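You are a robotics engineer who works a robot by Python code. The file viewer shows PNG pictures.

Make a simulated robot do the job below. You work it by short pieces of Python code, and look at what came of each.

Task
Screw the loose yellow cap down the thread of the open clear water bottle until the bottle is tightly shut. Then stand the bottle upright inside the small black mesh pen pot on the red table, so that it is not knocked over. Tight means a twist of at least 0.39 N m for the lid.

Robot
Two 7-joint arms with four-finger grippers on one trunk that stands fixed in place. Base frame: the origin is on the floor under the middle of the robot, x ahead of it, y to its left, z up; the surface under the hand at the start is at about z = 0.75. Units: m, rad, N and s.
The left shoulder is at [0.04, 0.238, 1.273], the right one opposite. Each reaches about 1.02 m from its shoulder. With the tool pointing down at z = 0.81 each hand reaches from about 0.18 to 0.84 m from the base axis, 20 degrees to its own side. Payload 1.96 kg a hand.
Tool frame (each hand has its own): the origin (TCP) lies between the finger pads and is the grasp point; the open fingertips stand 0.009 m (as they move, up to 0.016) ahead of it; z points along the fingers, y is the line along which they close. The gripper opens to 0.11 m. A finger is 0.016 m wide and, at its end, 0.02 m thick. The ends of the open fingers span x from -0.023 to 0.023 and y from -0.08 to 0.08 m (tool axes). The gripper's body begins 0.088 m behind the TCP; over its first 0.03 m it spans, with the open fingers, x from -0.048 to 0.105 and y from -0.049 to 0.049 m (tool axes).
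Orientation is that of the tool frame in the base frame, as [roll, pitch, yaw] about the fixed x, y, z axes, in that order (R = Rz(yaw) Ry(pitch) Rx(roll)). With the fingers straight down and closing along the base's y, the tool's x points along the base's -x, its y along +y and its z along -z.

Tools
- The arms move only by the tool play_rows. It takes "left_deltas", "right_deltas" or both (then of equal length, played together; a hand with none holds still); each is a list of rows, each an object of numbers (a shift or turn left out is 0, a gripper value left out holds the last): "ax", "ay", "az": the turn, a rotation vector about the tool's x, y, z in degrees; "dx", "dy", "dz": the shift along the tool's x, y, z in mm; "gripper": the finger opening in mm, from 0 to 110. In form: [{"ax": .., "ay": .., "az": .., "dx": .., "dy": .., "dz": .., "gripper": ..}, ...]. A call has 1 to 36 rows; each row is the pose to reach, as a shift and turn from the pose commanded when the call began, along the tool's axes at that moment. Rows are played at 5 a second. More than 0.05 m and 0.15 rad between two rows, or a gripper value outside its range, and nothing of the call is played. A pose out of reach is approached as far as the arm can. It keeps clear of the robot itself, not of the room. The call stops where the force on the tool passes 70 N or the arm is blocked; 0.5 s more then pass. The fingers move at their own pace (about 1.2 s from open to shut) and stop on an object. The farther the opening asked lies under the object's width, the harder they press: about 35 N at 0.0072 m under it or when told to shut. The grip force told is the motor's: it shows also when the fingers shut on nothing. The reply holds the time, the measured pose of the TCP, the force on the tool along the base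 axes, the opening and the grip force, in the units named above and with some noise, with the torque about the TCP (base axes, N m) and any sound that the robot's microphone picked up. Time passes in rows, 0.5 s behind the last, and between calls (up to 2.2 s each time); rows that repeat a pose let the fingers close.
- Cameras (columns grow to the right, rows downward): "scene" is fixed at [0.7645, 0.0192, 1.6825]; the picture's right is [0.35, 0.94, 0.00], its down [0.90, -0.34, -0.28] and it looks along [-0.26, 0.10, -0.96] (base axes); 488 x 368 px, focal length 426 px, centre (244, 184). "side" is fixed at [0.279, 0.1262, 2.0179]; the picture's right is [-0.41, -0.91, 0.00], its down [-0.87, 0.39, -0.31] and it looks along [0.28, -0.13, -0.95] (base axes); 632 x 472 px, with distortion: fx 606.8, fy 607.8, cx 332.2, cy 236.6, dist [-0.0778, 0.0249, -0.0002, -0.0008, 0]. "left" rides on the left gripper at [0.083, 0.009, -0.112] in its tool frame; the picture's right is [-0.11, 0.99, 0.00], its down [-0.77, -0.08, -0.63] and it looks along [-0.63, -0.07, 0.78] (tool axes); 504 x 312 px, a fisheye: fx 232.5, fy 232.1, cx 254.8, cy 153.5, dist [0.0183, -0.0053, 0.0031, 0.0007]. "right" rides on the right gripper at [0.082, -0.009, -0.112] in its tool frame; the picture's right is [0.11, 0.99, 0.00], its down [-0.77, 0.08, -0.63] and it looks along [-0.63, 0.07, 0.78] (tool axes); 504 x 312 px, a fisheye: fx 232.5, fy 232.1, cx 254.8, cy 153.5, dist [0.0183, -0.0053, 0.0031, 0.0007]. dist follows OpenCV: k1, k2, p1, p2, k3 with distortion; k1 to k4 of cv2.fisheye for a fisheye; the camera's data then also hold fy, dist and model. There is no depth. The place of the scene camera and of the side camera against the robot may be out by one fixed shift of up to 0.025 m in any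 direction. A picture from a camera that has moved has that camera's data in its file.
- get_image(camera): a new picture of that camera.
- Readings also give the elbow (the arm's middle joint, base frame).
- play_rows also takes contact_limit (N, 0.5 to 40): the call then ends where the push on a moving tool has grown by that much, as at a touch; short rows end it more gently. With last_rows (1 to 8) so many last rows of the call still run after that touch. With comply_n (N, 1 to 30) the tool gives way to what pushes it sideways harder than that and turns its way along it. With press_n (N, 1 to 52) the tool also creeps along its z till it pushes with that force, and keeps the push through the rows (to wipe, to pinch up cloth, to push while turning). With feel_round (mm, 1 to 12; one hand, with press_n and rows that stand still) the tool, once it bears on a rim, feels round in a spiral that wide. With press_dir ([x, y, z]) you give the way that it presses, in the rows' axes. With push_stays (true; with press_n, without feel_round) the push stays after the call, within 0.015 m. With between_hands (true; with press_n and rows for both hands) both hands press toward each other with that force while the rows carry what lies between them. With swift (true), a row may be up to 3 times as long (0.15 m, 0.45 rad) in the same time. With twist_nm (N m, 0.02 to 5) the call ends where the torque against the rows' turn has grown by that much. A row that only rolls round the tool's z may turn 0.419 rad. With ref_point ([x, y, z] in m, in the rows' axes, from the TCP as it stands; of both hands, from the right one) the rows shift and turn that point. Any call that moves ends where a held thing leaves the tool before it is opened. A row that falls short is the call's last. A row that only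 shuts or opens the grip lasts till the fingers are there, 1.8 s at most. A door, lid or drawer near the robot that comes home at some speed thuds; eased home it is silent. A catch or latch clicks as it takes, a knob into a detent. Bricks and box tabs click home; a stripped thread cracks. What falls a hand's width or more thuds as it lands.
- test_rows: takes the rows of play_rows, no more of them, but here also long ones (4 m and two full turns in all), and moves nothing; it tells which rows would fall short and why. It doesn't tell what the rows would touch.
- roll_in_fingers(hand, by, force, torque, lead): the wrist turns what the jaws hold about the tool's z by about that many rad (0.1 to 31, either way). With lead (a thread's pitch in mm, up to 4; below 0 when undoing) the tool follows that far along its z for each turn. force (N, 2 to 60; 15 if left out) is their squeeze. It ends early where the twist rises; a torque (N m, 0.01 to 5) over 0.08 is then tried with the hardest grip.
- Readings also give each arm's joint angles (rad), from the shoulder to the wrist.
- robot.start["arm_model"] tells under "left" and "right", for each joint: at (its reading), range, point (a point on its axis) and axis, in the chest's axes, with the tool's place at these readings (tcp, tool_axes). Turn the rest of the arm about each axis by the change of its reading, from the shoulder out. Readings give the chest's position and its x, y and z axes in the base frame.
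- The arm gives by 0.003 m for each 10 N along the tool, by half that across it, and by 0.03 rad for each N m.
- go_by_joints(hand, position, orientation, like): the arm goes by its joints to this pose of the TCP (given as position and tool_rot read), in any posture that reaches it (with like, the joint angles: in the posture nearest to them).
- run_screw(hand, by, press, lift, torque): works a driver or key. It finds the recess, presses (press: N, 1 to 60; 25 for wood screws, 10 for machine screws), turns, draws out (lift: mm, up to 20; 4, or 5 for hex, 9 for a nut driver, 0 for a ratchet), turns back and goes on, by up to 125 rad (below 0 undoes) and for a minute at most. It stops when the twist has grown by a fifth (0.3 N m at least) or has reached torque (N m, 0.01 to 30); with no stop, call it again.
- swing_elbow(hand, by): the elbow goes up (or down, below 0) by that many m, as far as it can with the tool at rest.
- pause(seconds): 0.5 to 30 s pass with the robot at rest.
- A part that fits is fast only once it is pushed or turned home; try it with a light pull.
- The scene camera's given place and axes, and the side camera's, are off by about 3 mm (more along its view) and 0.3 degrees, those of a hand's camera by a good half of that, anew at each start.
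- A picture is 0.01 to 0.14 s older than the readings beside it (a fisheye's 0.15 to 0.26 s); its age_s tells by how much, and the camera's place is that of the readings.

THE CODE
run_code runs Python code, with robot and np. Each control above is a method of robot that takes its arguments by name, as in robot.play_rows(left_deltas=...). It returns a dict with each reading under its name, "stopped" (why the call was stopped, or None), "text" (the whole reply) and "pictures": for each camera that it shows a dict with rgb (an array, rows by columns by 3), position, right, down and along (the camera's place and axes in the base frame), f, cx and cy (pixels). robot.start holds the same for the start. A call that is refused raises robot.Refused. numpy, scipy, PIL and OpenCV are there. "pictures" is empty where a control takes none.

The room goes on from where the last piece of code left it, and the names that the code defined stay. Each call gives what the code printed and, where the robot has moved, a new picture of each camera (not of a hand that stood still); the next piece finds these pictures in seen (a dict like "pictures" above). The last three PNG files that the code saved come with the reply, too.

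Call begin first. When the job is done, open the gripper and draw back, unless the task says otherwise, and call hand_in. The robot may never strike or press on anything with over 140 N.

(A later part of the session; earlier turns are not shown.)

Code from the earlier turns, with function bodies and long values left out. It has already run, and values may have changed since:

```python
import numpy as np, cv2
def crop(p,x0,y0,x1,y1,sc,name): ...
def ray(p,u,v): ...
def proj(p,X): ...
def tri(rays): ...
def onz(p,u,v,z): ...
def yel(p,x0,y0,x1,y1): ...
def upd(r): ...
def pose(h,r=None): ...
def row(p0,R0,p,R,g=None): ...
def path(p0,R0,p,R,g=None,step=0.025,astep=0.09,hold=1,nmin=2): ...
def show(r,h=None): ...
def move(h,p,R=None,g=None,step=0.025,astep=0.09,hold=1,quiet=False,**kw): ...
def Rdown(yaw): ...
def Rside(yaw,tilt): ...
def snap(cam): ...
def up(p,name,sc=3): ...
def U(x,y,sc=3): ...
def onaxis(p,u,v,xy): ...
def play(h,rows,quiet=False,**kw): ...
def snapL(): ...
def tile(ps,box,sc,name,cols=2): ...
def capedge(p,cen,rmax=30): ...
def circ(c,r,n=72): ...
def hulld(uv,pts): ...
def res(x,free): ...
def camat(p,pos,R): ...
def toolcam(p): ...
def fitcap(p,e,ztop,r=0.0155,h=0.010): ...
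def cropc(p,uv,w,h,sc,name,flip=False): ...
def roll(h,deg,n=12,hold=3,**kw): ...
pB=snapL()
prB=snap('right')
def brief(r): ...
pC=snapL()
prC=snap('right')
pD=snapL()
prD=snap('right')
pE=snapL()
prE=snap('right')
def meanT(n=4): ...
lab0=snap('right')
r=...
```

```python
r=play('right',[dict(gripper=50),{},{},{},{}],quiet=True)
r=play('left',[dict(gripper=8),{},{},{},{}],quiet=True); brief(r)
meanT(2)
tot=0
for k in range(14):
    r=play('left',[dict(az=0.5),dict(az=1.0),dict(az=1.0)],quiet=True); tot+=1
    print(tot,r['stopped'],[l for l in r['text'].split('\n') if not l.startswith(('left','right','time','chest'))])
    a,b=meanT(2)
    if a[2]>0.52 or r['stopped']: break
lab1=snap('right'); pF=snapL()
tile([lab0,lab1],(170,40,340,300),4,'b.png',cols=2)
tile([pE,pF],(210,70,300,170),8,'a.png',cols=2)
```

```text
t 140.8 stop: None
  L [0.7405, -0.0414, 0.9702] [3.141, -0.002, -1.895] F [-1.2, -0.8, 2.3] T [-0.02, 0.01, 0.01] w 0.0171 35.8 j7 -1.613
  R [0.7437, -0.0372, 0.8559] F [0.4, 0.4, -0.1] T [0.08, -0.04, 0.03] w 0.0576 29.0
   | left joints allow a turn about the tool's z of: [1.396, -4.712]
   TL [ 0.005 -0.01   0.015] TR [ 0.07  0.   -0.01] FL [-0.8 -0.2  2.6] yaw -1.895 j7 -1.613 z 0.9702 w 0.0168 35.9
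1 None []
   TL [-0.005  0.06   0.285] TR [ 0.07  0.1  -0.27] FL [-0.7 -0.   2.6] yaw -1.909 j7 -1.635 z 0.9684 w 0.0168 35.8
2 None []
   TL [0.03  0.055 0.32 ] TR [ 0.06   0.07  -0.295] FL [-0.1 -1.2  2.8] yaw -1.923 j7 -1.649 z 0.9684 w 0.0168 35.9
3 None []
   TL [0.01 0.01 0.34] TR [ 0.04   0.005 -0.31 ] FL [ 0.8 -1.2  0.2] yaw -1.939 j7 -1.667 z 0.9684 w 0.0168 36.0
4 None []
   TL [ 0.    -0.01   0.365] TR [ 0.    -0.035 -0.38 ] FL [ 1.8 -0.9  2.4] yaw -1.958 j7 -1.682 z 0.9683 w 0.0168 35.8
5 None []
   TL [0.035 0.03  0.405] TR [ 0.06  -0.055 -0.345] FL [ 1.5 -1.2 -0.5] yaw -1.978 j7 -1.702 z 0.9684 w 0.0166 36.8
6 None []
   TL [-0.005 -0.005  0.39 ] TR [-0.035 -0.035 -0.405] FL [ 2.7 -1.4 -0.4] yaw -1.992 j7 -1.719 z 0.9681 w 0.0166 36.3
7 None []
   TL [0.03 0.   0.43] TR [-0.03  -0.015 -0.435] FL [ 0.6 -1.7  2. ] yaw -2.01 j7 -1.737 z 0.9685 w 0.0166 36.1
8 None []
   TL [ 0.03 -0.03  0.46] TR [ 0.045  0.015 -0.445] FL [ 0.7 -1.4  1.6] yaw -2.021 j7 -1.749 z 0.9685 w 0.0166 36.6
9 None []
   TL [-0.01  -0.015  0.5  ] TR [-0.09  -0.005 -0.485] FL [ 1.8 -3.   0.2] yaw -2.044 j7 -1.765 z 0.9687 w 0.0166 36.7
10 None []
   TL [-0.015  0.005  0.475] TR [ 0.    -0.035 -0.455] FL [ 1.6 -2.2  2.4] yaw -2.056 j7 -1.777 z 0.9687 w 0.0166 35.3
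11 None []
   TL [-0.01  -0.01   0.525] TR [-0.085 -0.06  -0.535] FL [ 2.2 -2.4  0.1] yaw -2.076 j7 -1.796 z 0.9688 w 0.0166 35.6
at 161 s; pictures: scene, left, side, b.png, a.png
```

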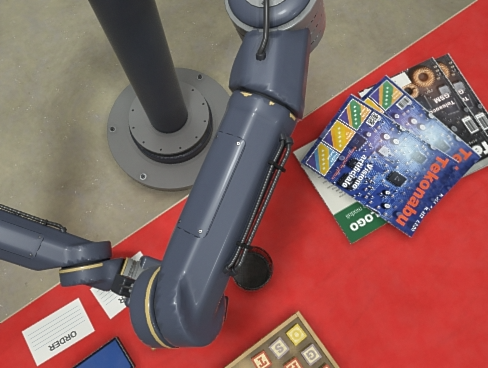

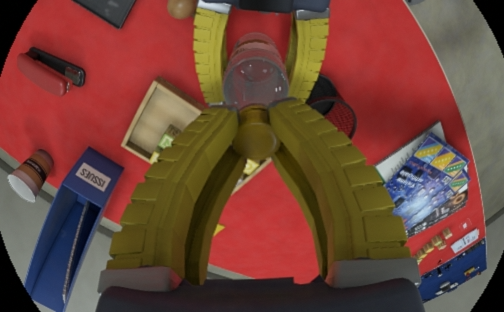

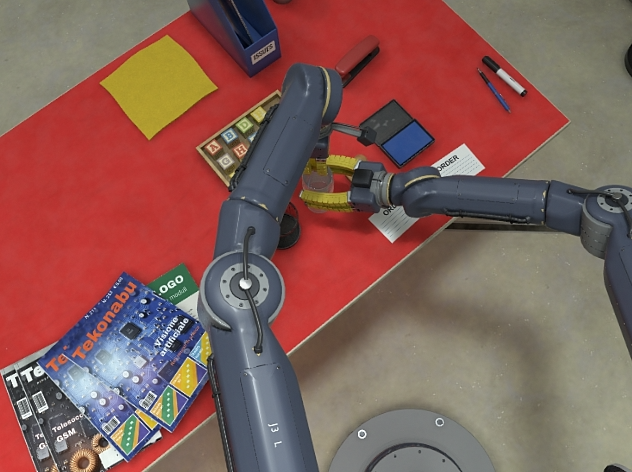

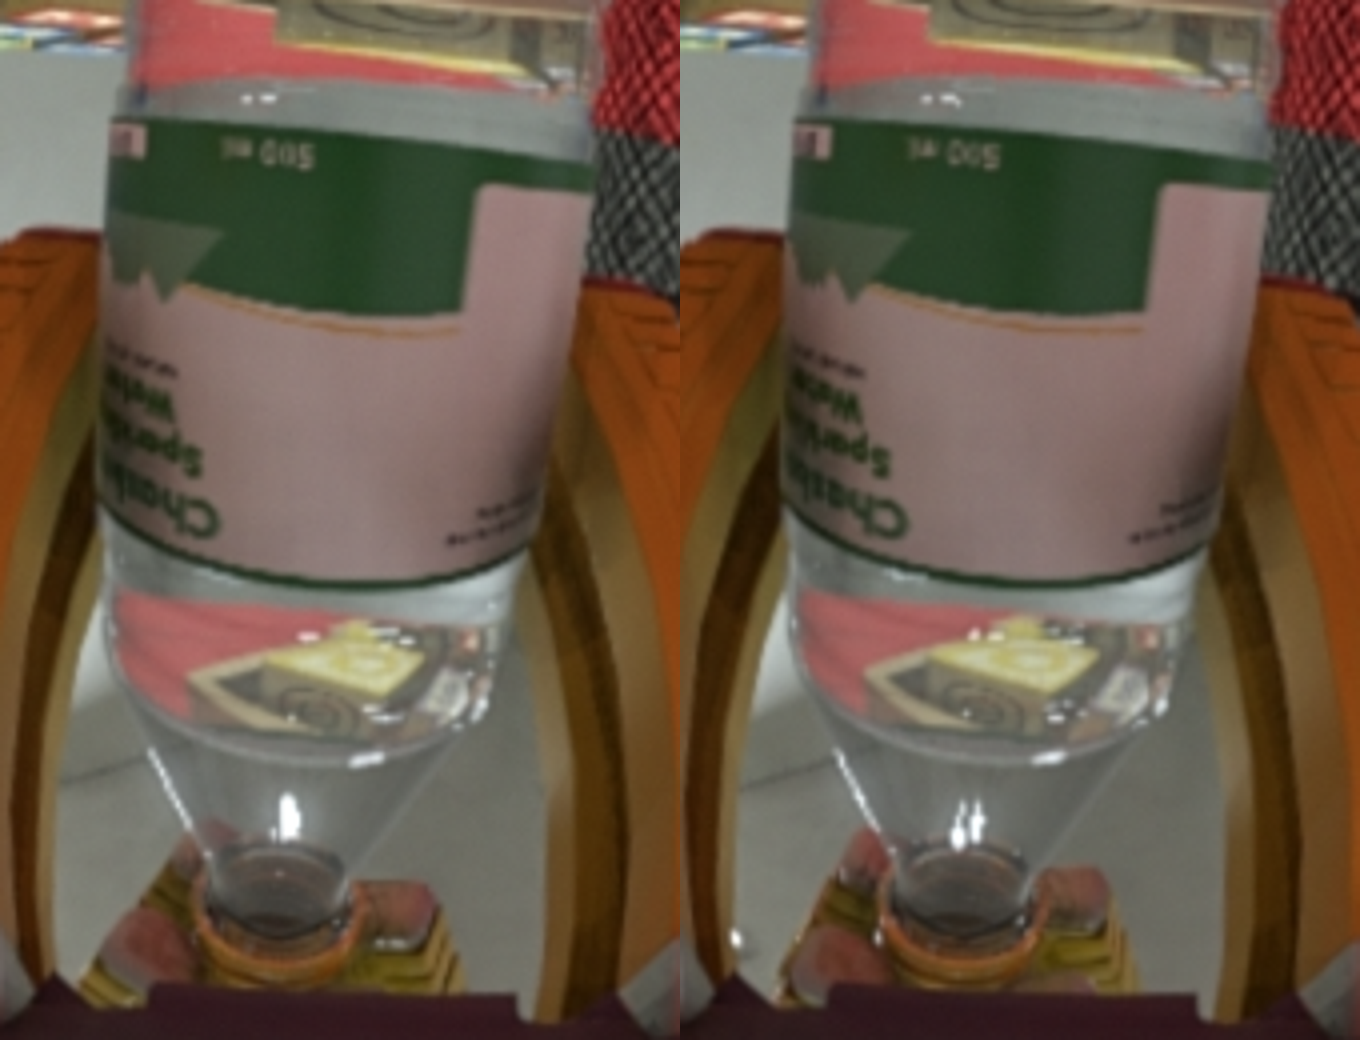

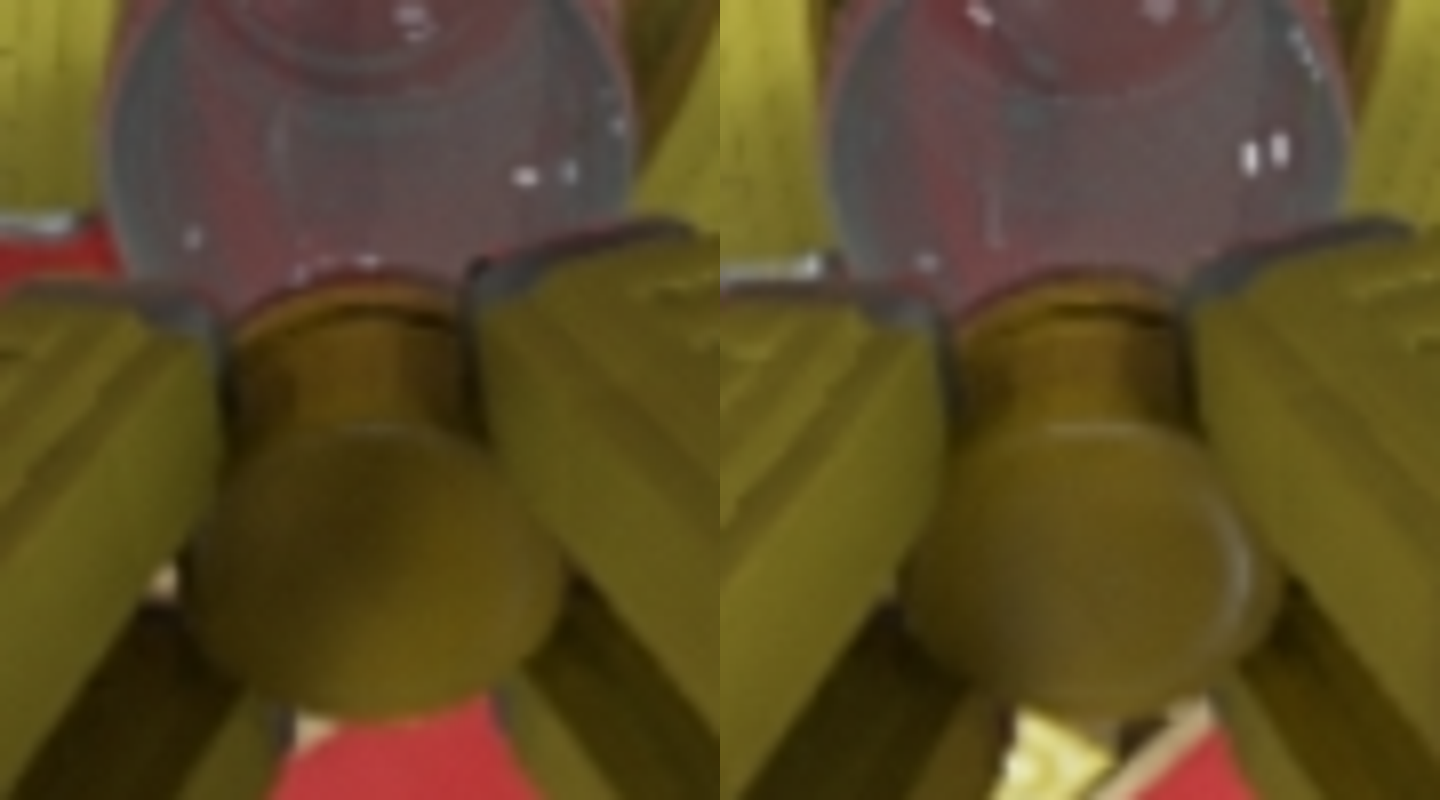

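```python
for k in range(3):
    r=play('left',[dict(az=0.5),dict(az=1.0),dict(az=1.0)],quiet=True); tot+=1
    print(tot,r['stopped'],[l for l in r['text'].split('\n') if not l.startswith(('left','right','time','chest'))])
    a,b=meanT(3)
    if a[2]>0.57 or r['stopped']: break
r=play('left',[dict(gripper=45),{},{},{},{}],quiet=True); brief(r)
pG=snapL(); zG=pose('left')
tile([pF,pG],(210,70,300,170),8,'a.png',cols=2)
```

```text
12 None []
   TL [ 0.023 -0.007  0.54 ] TR [ 0.003 -0.023 -0.51 ] FL [ 1.7 -2.   2. ] yaw -2.092 j7 -1.813 z 0.9687 w 0.0166 36.2
13 None []
   TL [-0.033 -0.003  0.567] TR [-0.033 -0.003 -0.567] FL [ 2.4 -3.2  2.2] yaw -2.106 j7 -1.824 z 0.9691 w 0.0166 36.2
14 None []
   TL [-0.01  0.    0.6 ] TR [-0.053 -0.01  -0.55 ] FL [ 1.9 -3.   2.4] yaw -2.122 j7 -1.838 z 0.9684 w 0.0166 36.2
t 169.3 stop: None
  L [0.7416, -0.0417, 0.9684] [3.14, 0.002, -2.124] F [-1.1, -0.9, 0.4] T [-0.03, 0.03, 0.0] w 0.0461 3.0 j7 -1.84
  R [0.7449, -0.0377, 0.8553] F [1.4, -0.7, 1.0] T [-0.04, -0.12, 0.0] w 0.0581 29.7
   | left joints allow a turn about the tool's z of: [1.047, -5.061]
at 169 s; pictures: scene, left, side, a.png
```

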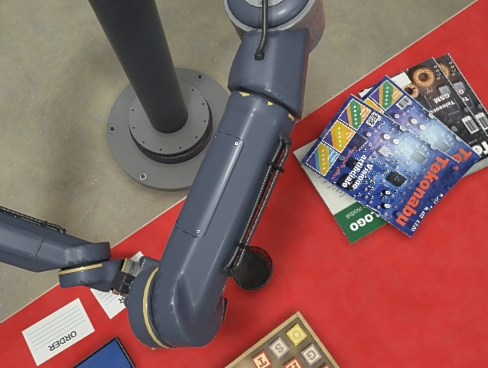

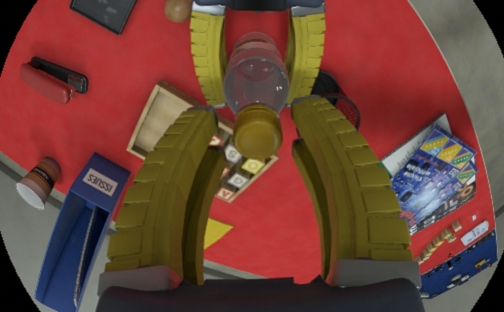

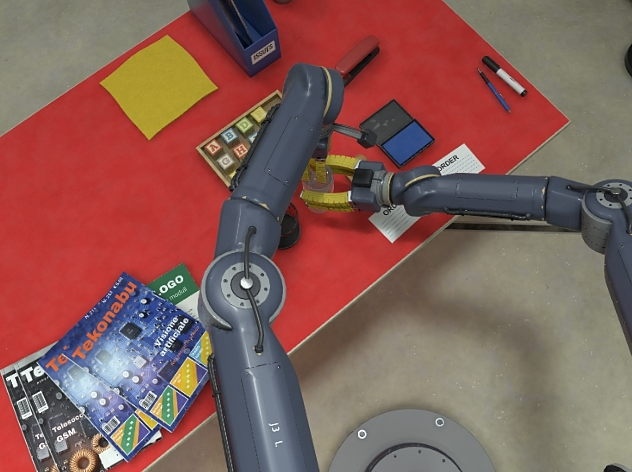

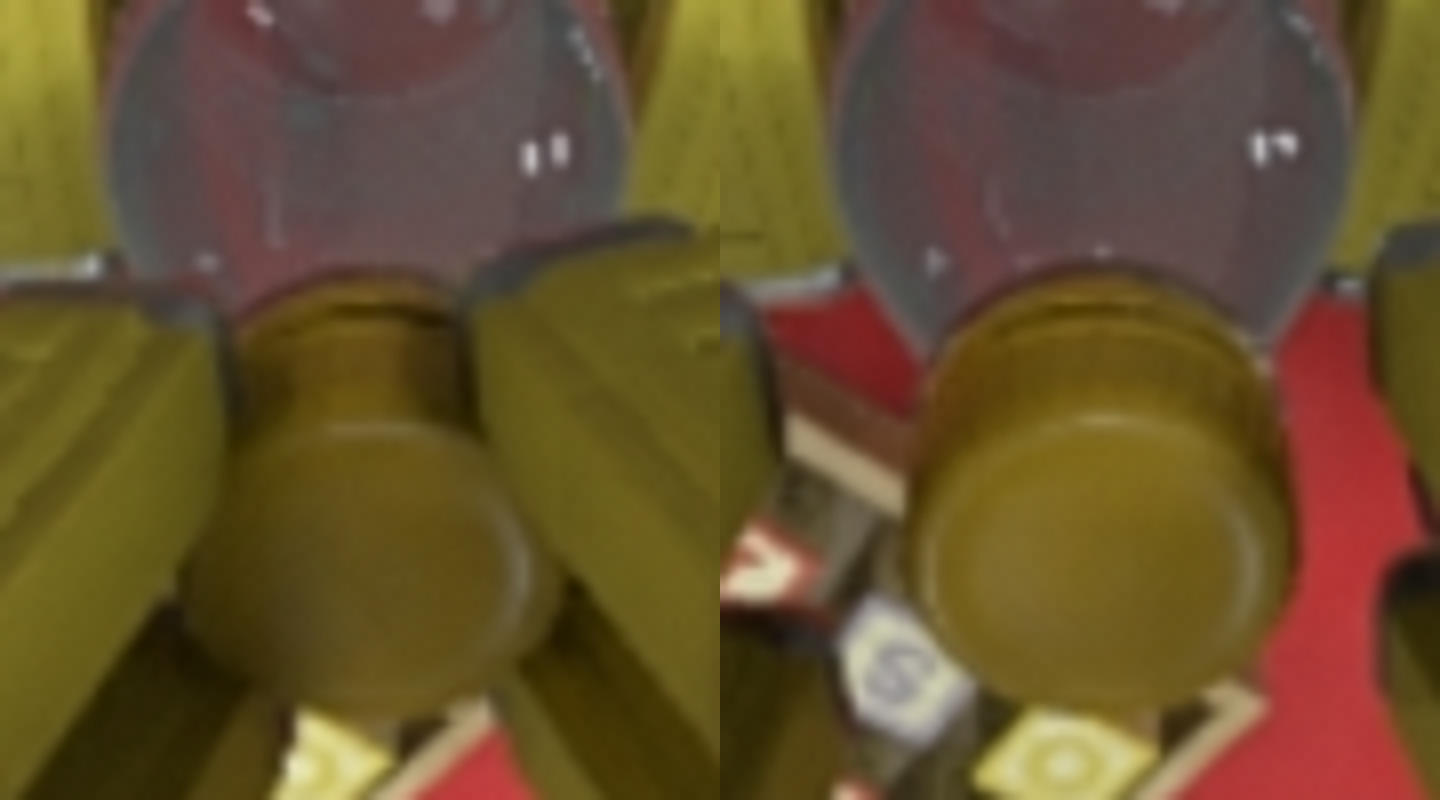

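```python
r=play('left',[dict(dz=-45*t) for t in (0.1,0.3,0.55,0.8,0.95,1,1)],quiet=True)
r=play('right',[dict(gripper=63),{},{},{},dict(gripper=80),{},{},{}])
n=16
r=play('right',[dict(dz=-95*(3*t*t-2*t**3)) for t in np.arange(1,n+1)/n]+[dict(dz=-95)],contact_limit=5)
W=[snap('right')]
p0,R0=pose('right')
r=move('right',p0+[0,0,0.09],R0,hold=3,step=0.015)
W.append(snap('right'))
uv=proj(W[-1],[0.7415,-0.042,0.955])[0]; print(uv)
cropc(W[-1],uv,80,70,12,'a.png',True); up(W[0],'b.png')
```

```text
t 173.7 stopped None
  right [0.7448, -0.0375, 0.8552] [-3.14, 1.229, -2.242] F [-0.1, 0.2, -0.7] T [0.02, -0.01, 0.03] w 0.0802 g 2.2
t 178.4 stopped None
  right [0.6887, -0.1077, 0.8868] [-3.14, 1.229, -2.242] F [1.1, 0.0, -0.6] T [0.0, 0.01, 0.01] w 0.0802 g 2.0
t 180.9 stopped None
  right [0.6881, -0.1082, 0.9781] [-3.14, 1.229, -2.242] F [-0.2, -0.2, 1.5] T [0.04, 0.03, -0.01] w 0.0802 g 1.5
[253.6955  93.6331]
at 181 s; pictures: scene, right, left, side, a.png, b.png
```

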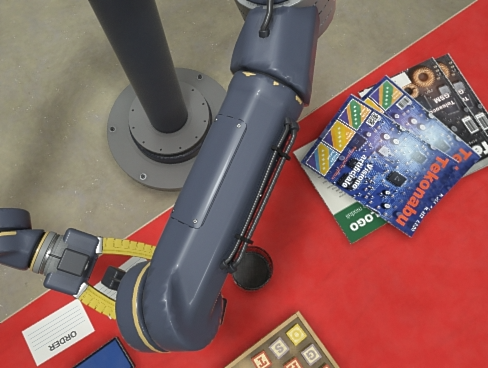

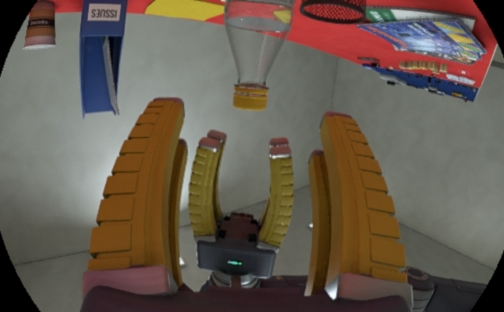

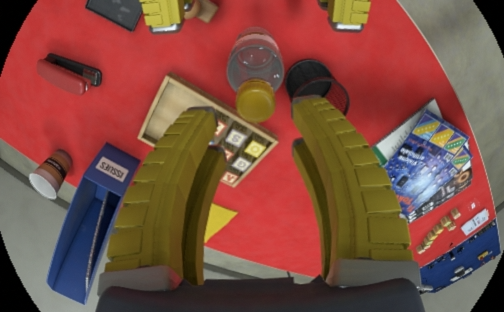

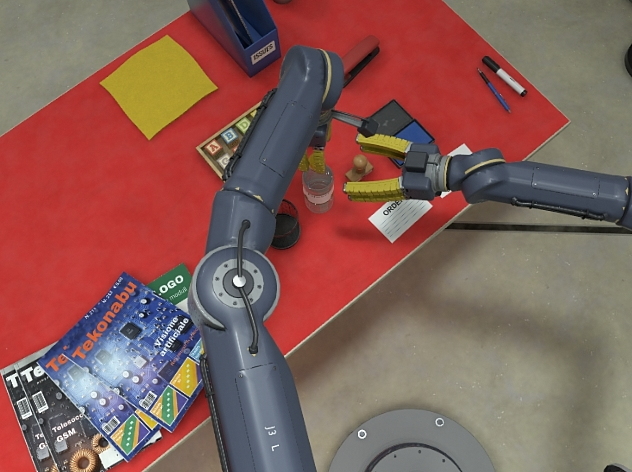

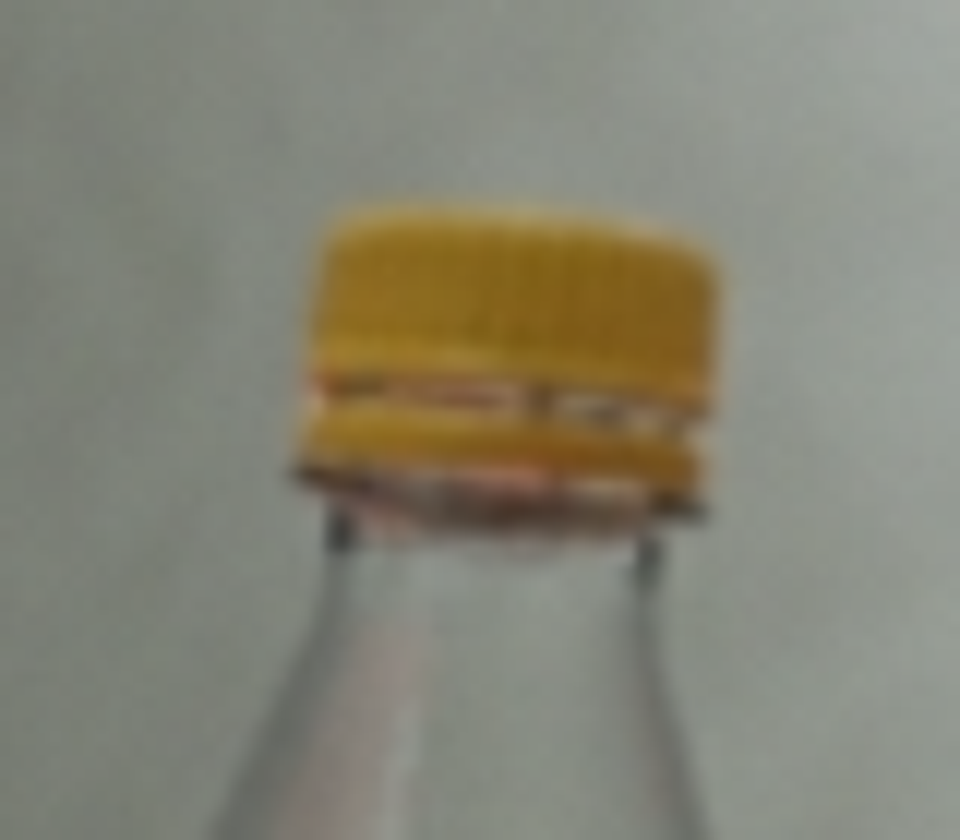

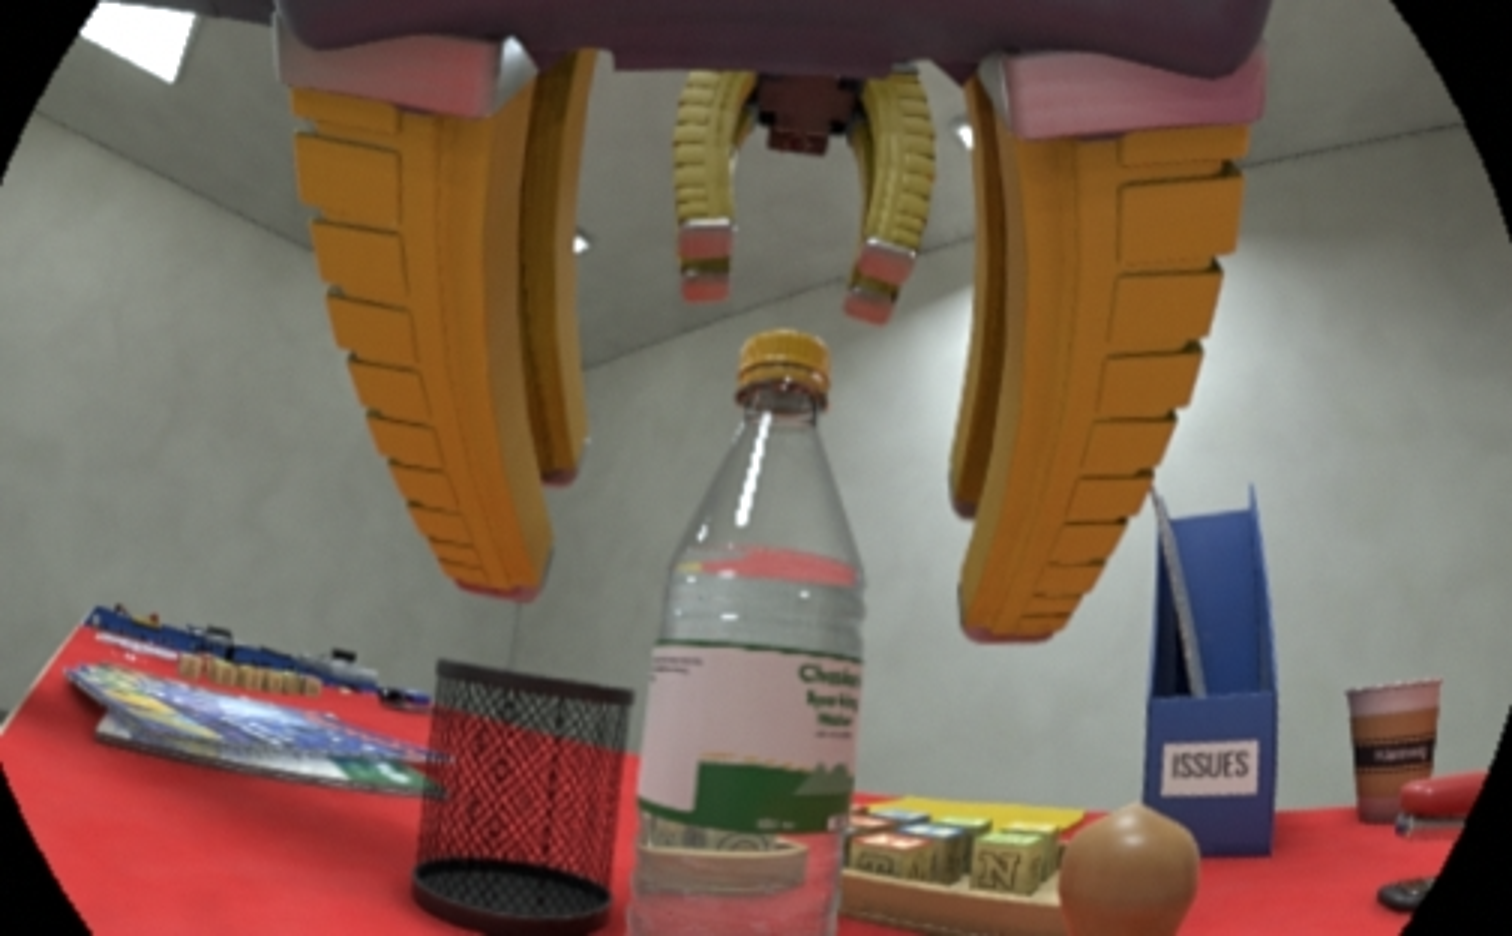

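```python
print(onaxis(W[1],*(np.array(proj(W[1],[0.7415,-0.042,0.955])[0])*0+[213+80-517/12-.5,58+70-232/12-.5]),[0.7415,-0.042]))
r=move('right',pose('right')[0]+[-0.03,-0.03,-0.05],Rside(58,20),hold=2,step=0.015)
r=move('left',[0.71,0.061,1.02],Rdown(45),hold=3,step=0.015)
PV=[(snapL(),pose('left'))]
for k in range(3):
    r=roll('left',-90); PV.append((snapL(),pose('left')))
print(r['left_joint angles'])
tile([q[0] for q in PV],(195,0,315,130),5,'a.png',cols=2)
```

```text
(array([ 0.7436, -0.0436,  0.9691]), np.float64(-0.002633915233549434))
t 183.0 stopped None
  right [0.6572, -0.1375, 0.9277] [3.125, 1.219, -2.146] F [0.5, 0.1, 0.1] T [0.01, 0.01, 0.02] w 0.0802 g 2.0
t 185.9 stopped None
  left [0.7086, 0.0606, 1.0194] [-3.137, -0.002, -2.355] F [0.0, -0.3, -0.6] T [0.02, -0.05, 0.02] w 0.0461 g 3.2
t 189.0 stopped None
  left [0.709, 0.0609, 1.0193] [3.135, -0.005, -0.789] F [0.2, 0.5, 0.0] T [0.02, 0.01, 0.02] w 0.0461 g 3.0
t 192.1 stopped None
  left [0.7085, 0.0604, 1.0194] [3.138, 0.006, 0.782] F [0.4, -0.1, -0.5] T [0.04, -0.04, 0.03] w 0.0461 g 3.0
t 195.2 stopped None
  left [0.7086, 0.061, 1.0195] [-3.137, 0.0, 2.355] F [1.3, 0.1, -0.4] T [-0.03, 0.01, -0.04] w 0.0461 g 3.2
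[1.431, 0.241, -1.367, 1.176, -2.456, 2.061, 2.573]
at 195 s; pictures: scene, right, left, side, a.png
```

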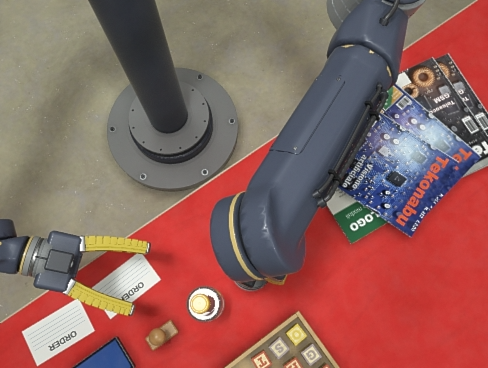

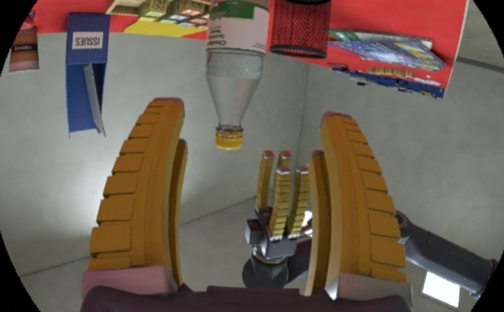

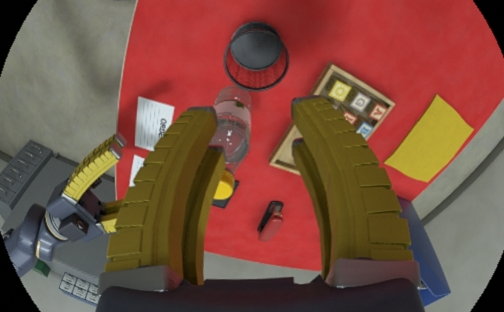

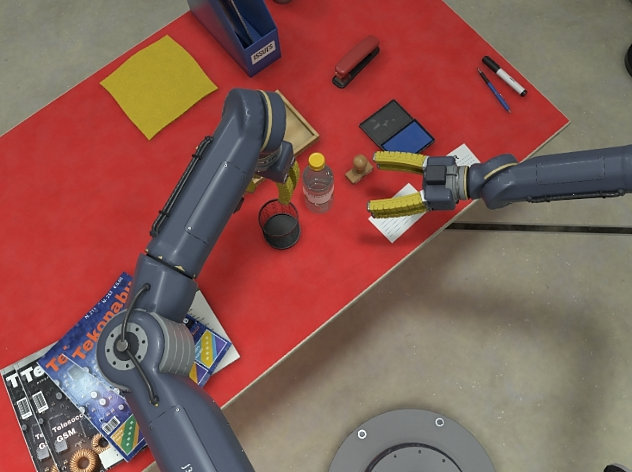

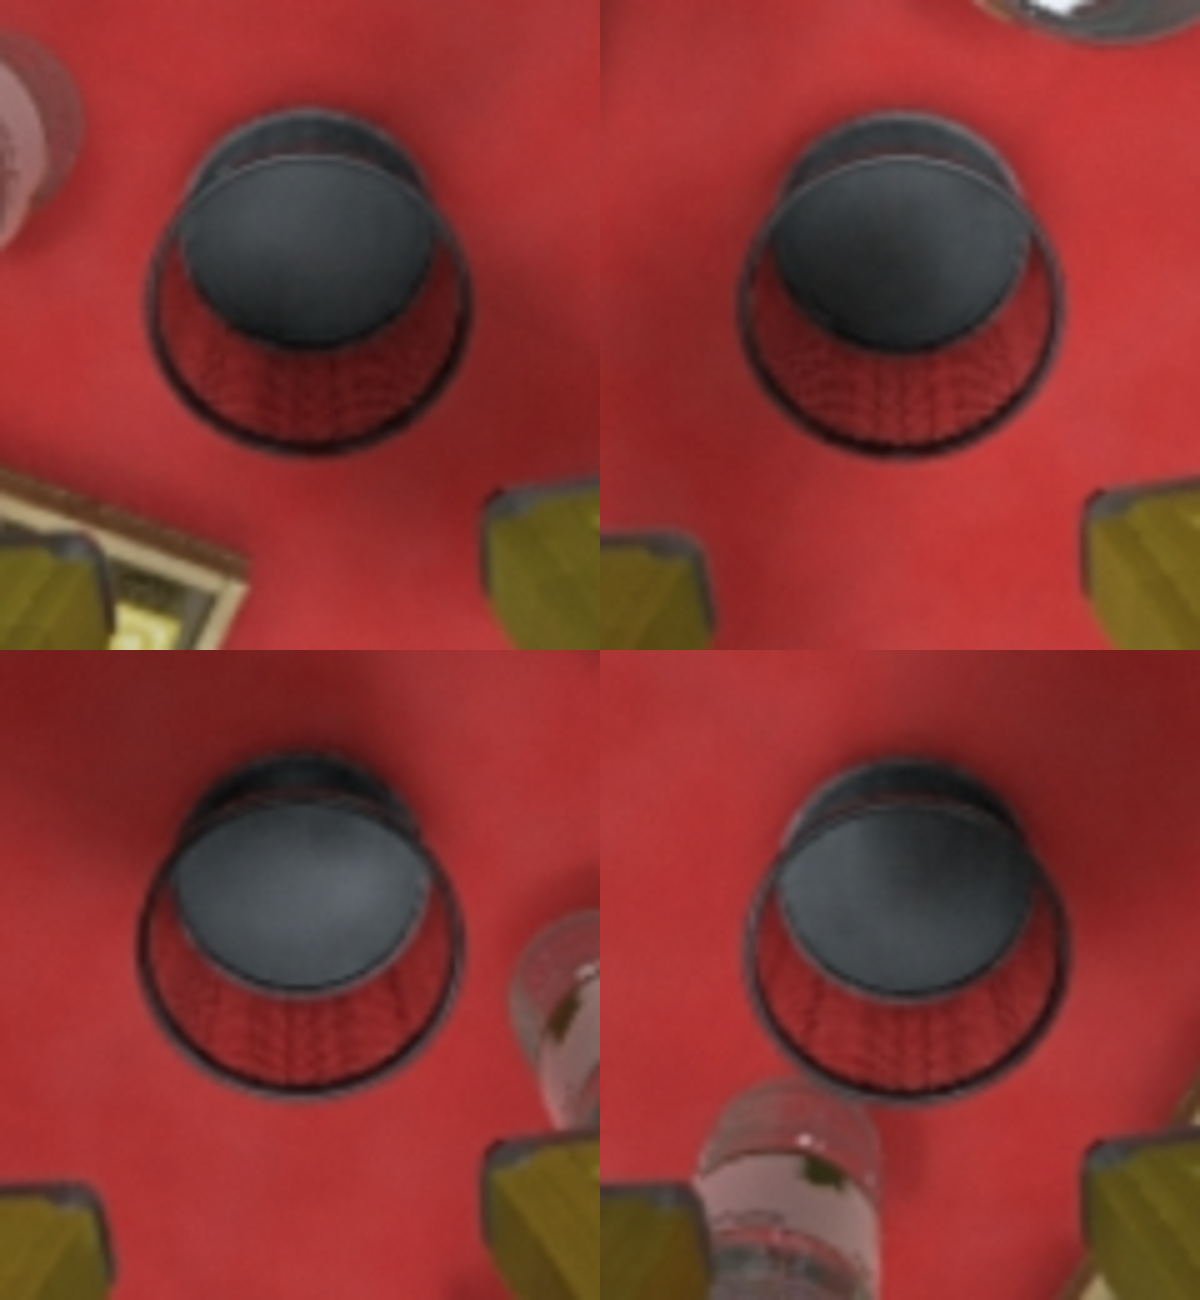

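```python
POT=np.array([0.7087,0.0619])
r=move('left',[0.7418,-0.0418,1.005],Rdown(300),hold=3,step=0.015)
BV=[(snapL(),pose('left'))]
r=roll('left',90); r=roll('left',90); BV.append((snapL(),pose('left')))
print(r['left_joint angles'])
tile([q[0] for q in BV],(220,70,290,145),10,'a.png',cols=2)
```

```text
t 198.1 stopped None
  left [0.7421, -0.0416, 1.0053] [-3.138, 0.0, 2.091] F [0.9, -0.3, -0.1] T [0.0, -0.01, -0.03] w 0.0461 g 3.5
t 201.2 stopped None
  left [0.7425, -0.0415, 1.0047] [-3.138, -0.005, 0.527] F [-0.5, -0.2, 0.1] T [0.0, -0.01, -0.03] w 0.0461 g 3.6
t 204.3 stopped None
  left [0.7425, -0.0431, 1.0049] [-3.14, 0.0, -1.046] F [-0.2, 0.6, -0.8] T [-0.01, 0.01, 0.01] w 0.0461 g 3.7
[1.569, -0.059, -1.733, 0.745, -1.997, 1.758, -0.792]
at 204 s; pictures: scene, left, side, a.png
```

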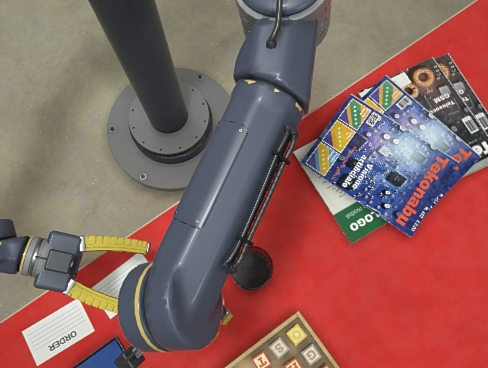

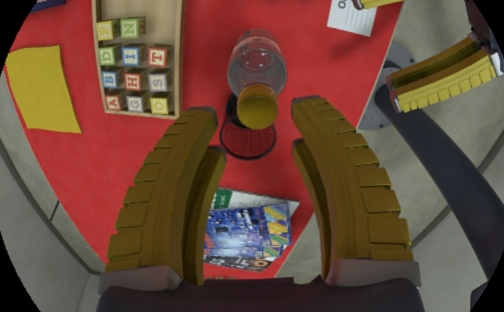

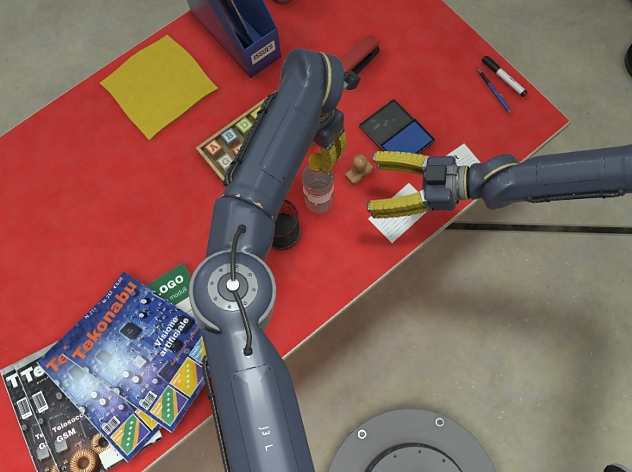

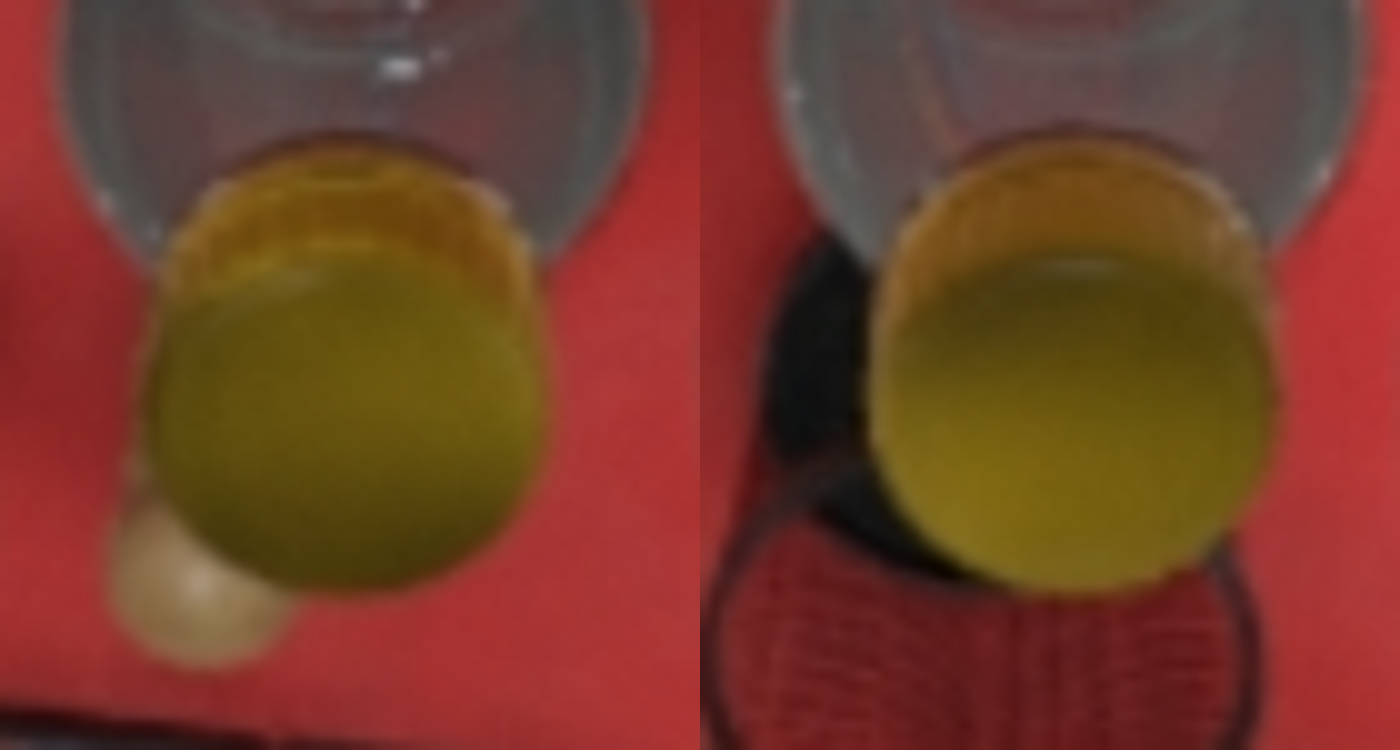

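```python
n=14
rows=[dict(dy=1.05*min(1,2*t),dz=37.5*(3*t*t-2*t**3)) for t in np.arange(1,n+1)/n]
r=play('left',rows+[rows[-1]],contact_limit=4)
p1=snapL()
r=play('left',[dict(gripper=27),{},{},dict(gripper=20),{},{},dict(gripper=8),{},{},{},{}])
p2=snapL(); pr=snap('right')
tile([p1,p2],(210,70,300,170),8,'a.png',cols=2)
uv=proj(pr,[0.7415,-0.042,0.96])[0]; cropc(pr,uv,90,80,10,'b.png',True)
```

```text
t 207.5 stopped None
  left [0.7416, -0.0435, 0.9667] [-3.14, 0.0, -1.044] F [-0.2, 0.2, -0.1] T [-0.01, 0.01, 0.01] w 0.0461 g 2.6
t 211.1 stopped None
  left [0.7417, -0.0417, 0.9684] [-3.142, 0.0, -1.046] F [0.0, 0.1, 2.0] T [-0.04, -0.01, -0.05] w 0.0174 g 31.4
at 211 s; pictures: scene, left, side, a.png, b.png
```

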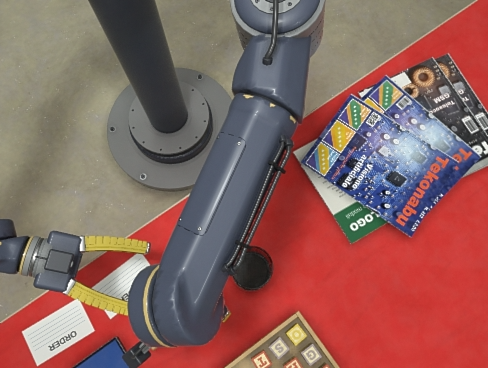

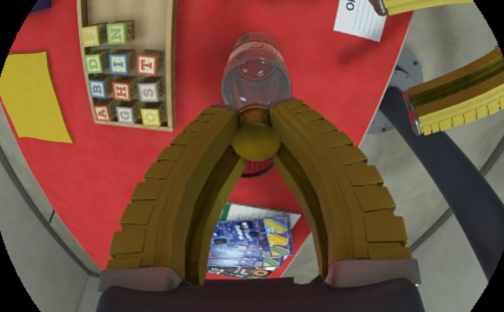

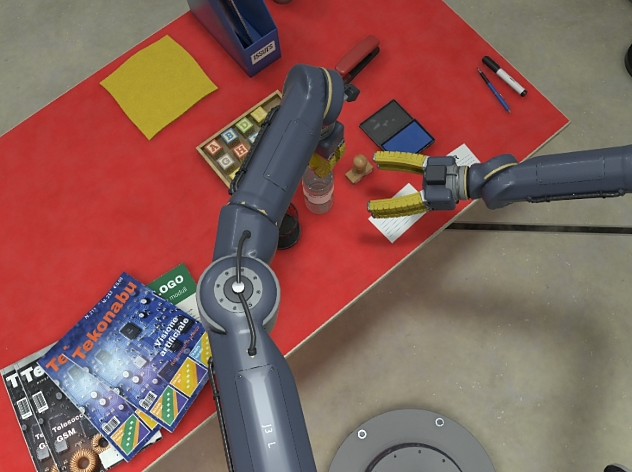

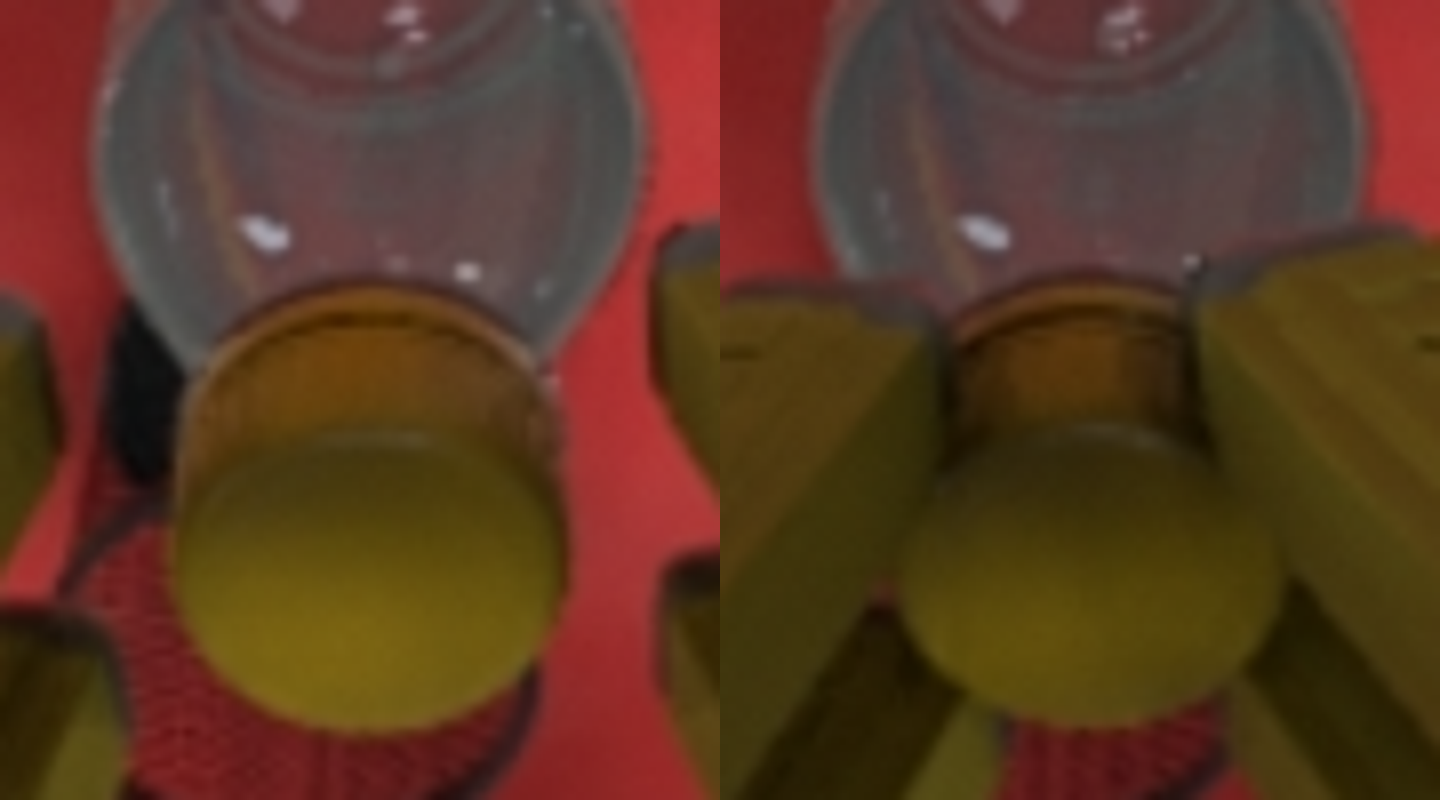

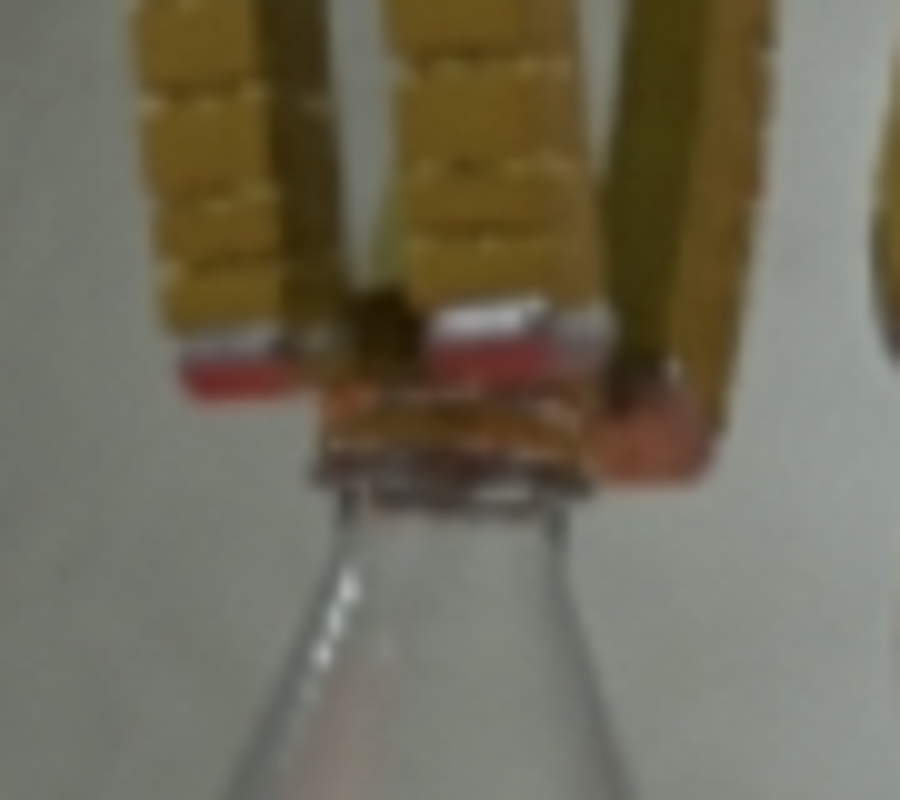

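```python
r=play('left',[dict(gripper=0),{},{}],quiet=True)
r=play('left',[dict(dz=-0.75*i) for i in range(1,9)]+[dict(dz=-6)]*3,quiet=True); brief(r); print(r.get('left_mean force'))
p3=snapL(); pr3=snap('right')
r=upd(robot.pause(seconds=5)); brief(r); print(r.get('left_mean force'))
p4=snapL(); pr4=snap('right')
tile([p2,p3,p4],(215,80,295,170),6,'a.png',cols=3)
tile([pr,pr3,pr4],(190,80,270,170),6,'b.png',cols=3)
```

```text
t 214.2 stop: None
  L [0.7411, -0.0428, 0.9713] [-3.142, 0.0, -1.044] F [0.4, 0.2, -4.1] T [0.02, -0.01, 0.01] w 0.017 29.0 j7 -0.775
  R [0.6574, -0.1375, 0.9276] F [0.2, 0.0, -0.2] T [0.01, 0.01, -0.03] w 0.0802 2.5
   | left joints allow a turn about the tool's z of: [2.269, -4.014]
[0.16, -0.01, -4.32]
t 219.2 stop: None
  L [0.7411, -0.0429, 0.9712] [-3.142, 0.0, -1.044] F [0.4, 0.7, -4.1] T [-0.01, 0.01, 0.02] w 0.017 28.6 j7 -0.775
  R [0.6574, -0.1375, 0.9276] F [0.7, 0.1, 0.3] T [-0.01, -0.01, -0.01] w 0.0802 2.2
[0.07, -0.01, -4.17]
at 219 s; pictures: scene, left, side, a.png, b.png
```

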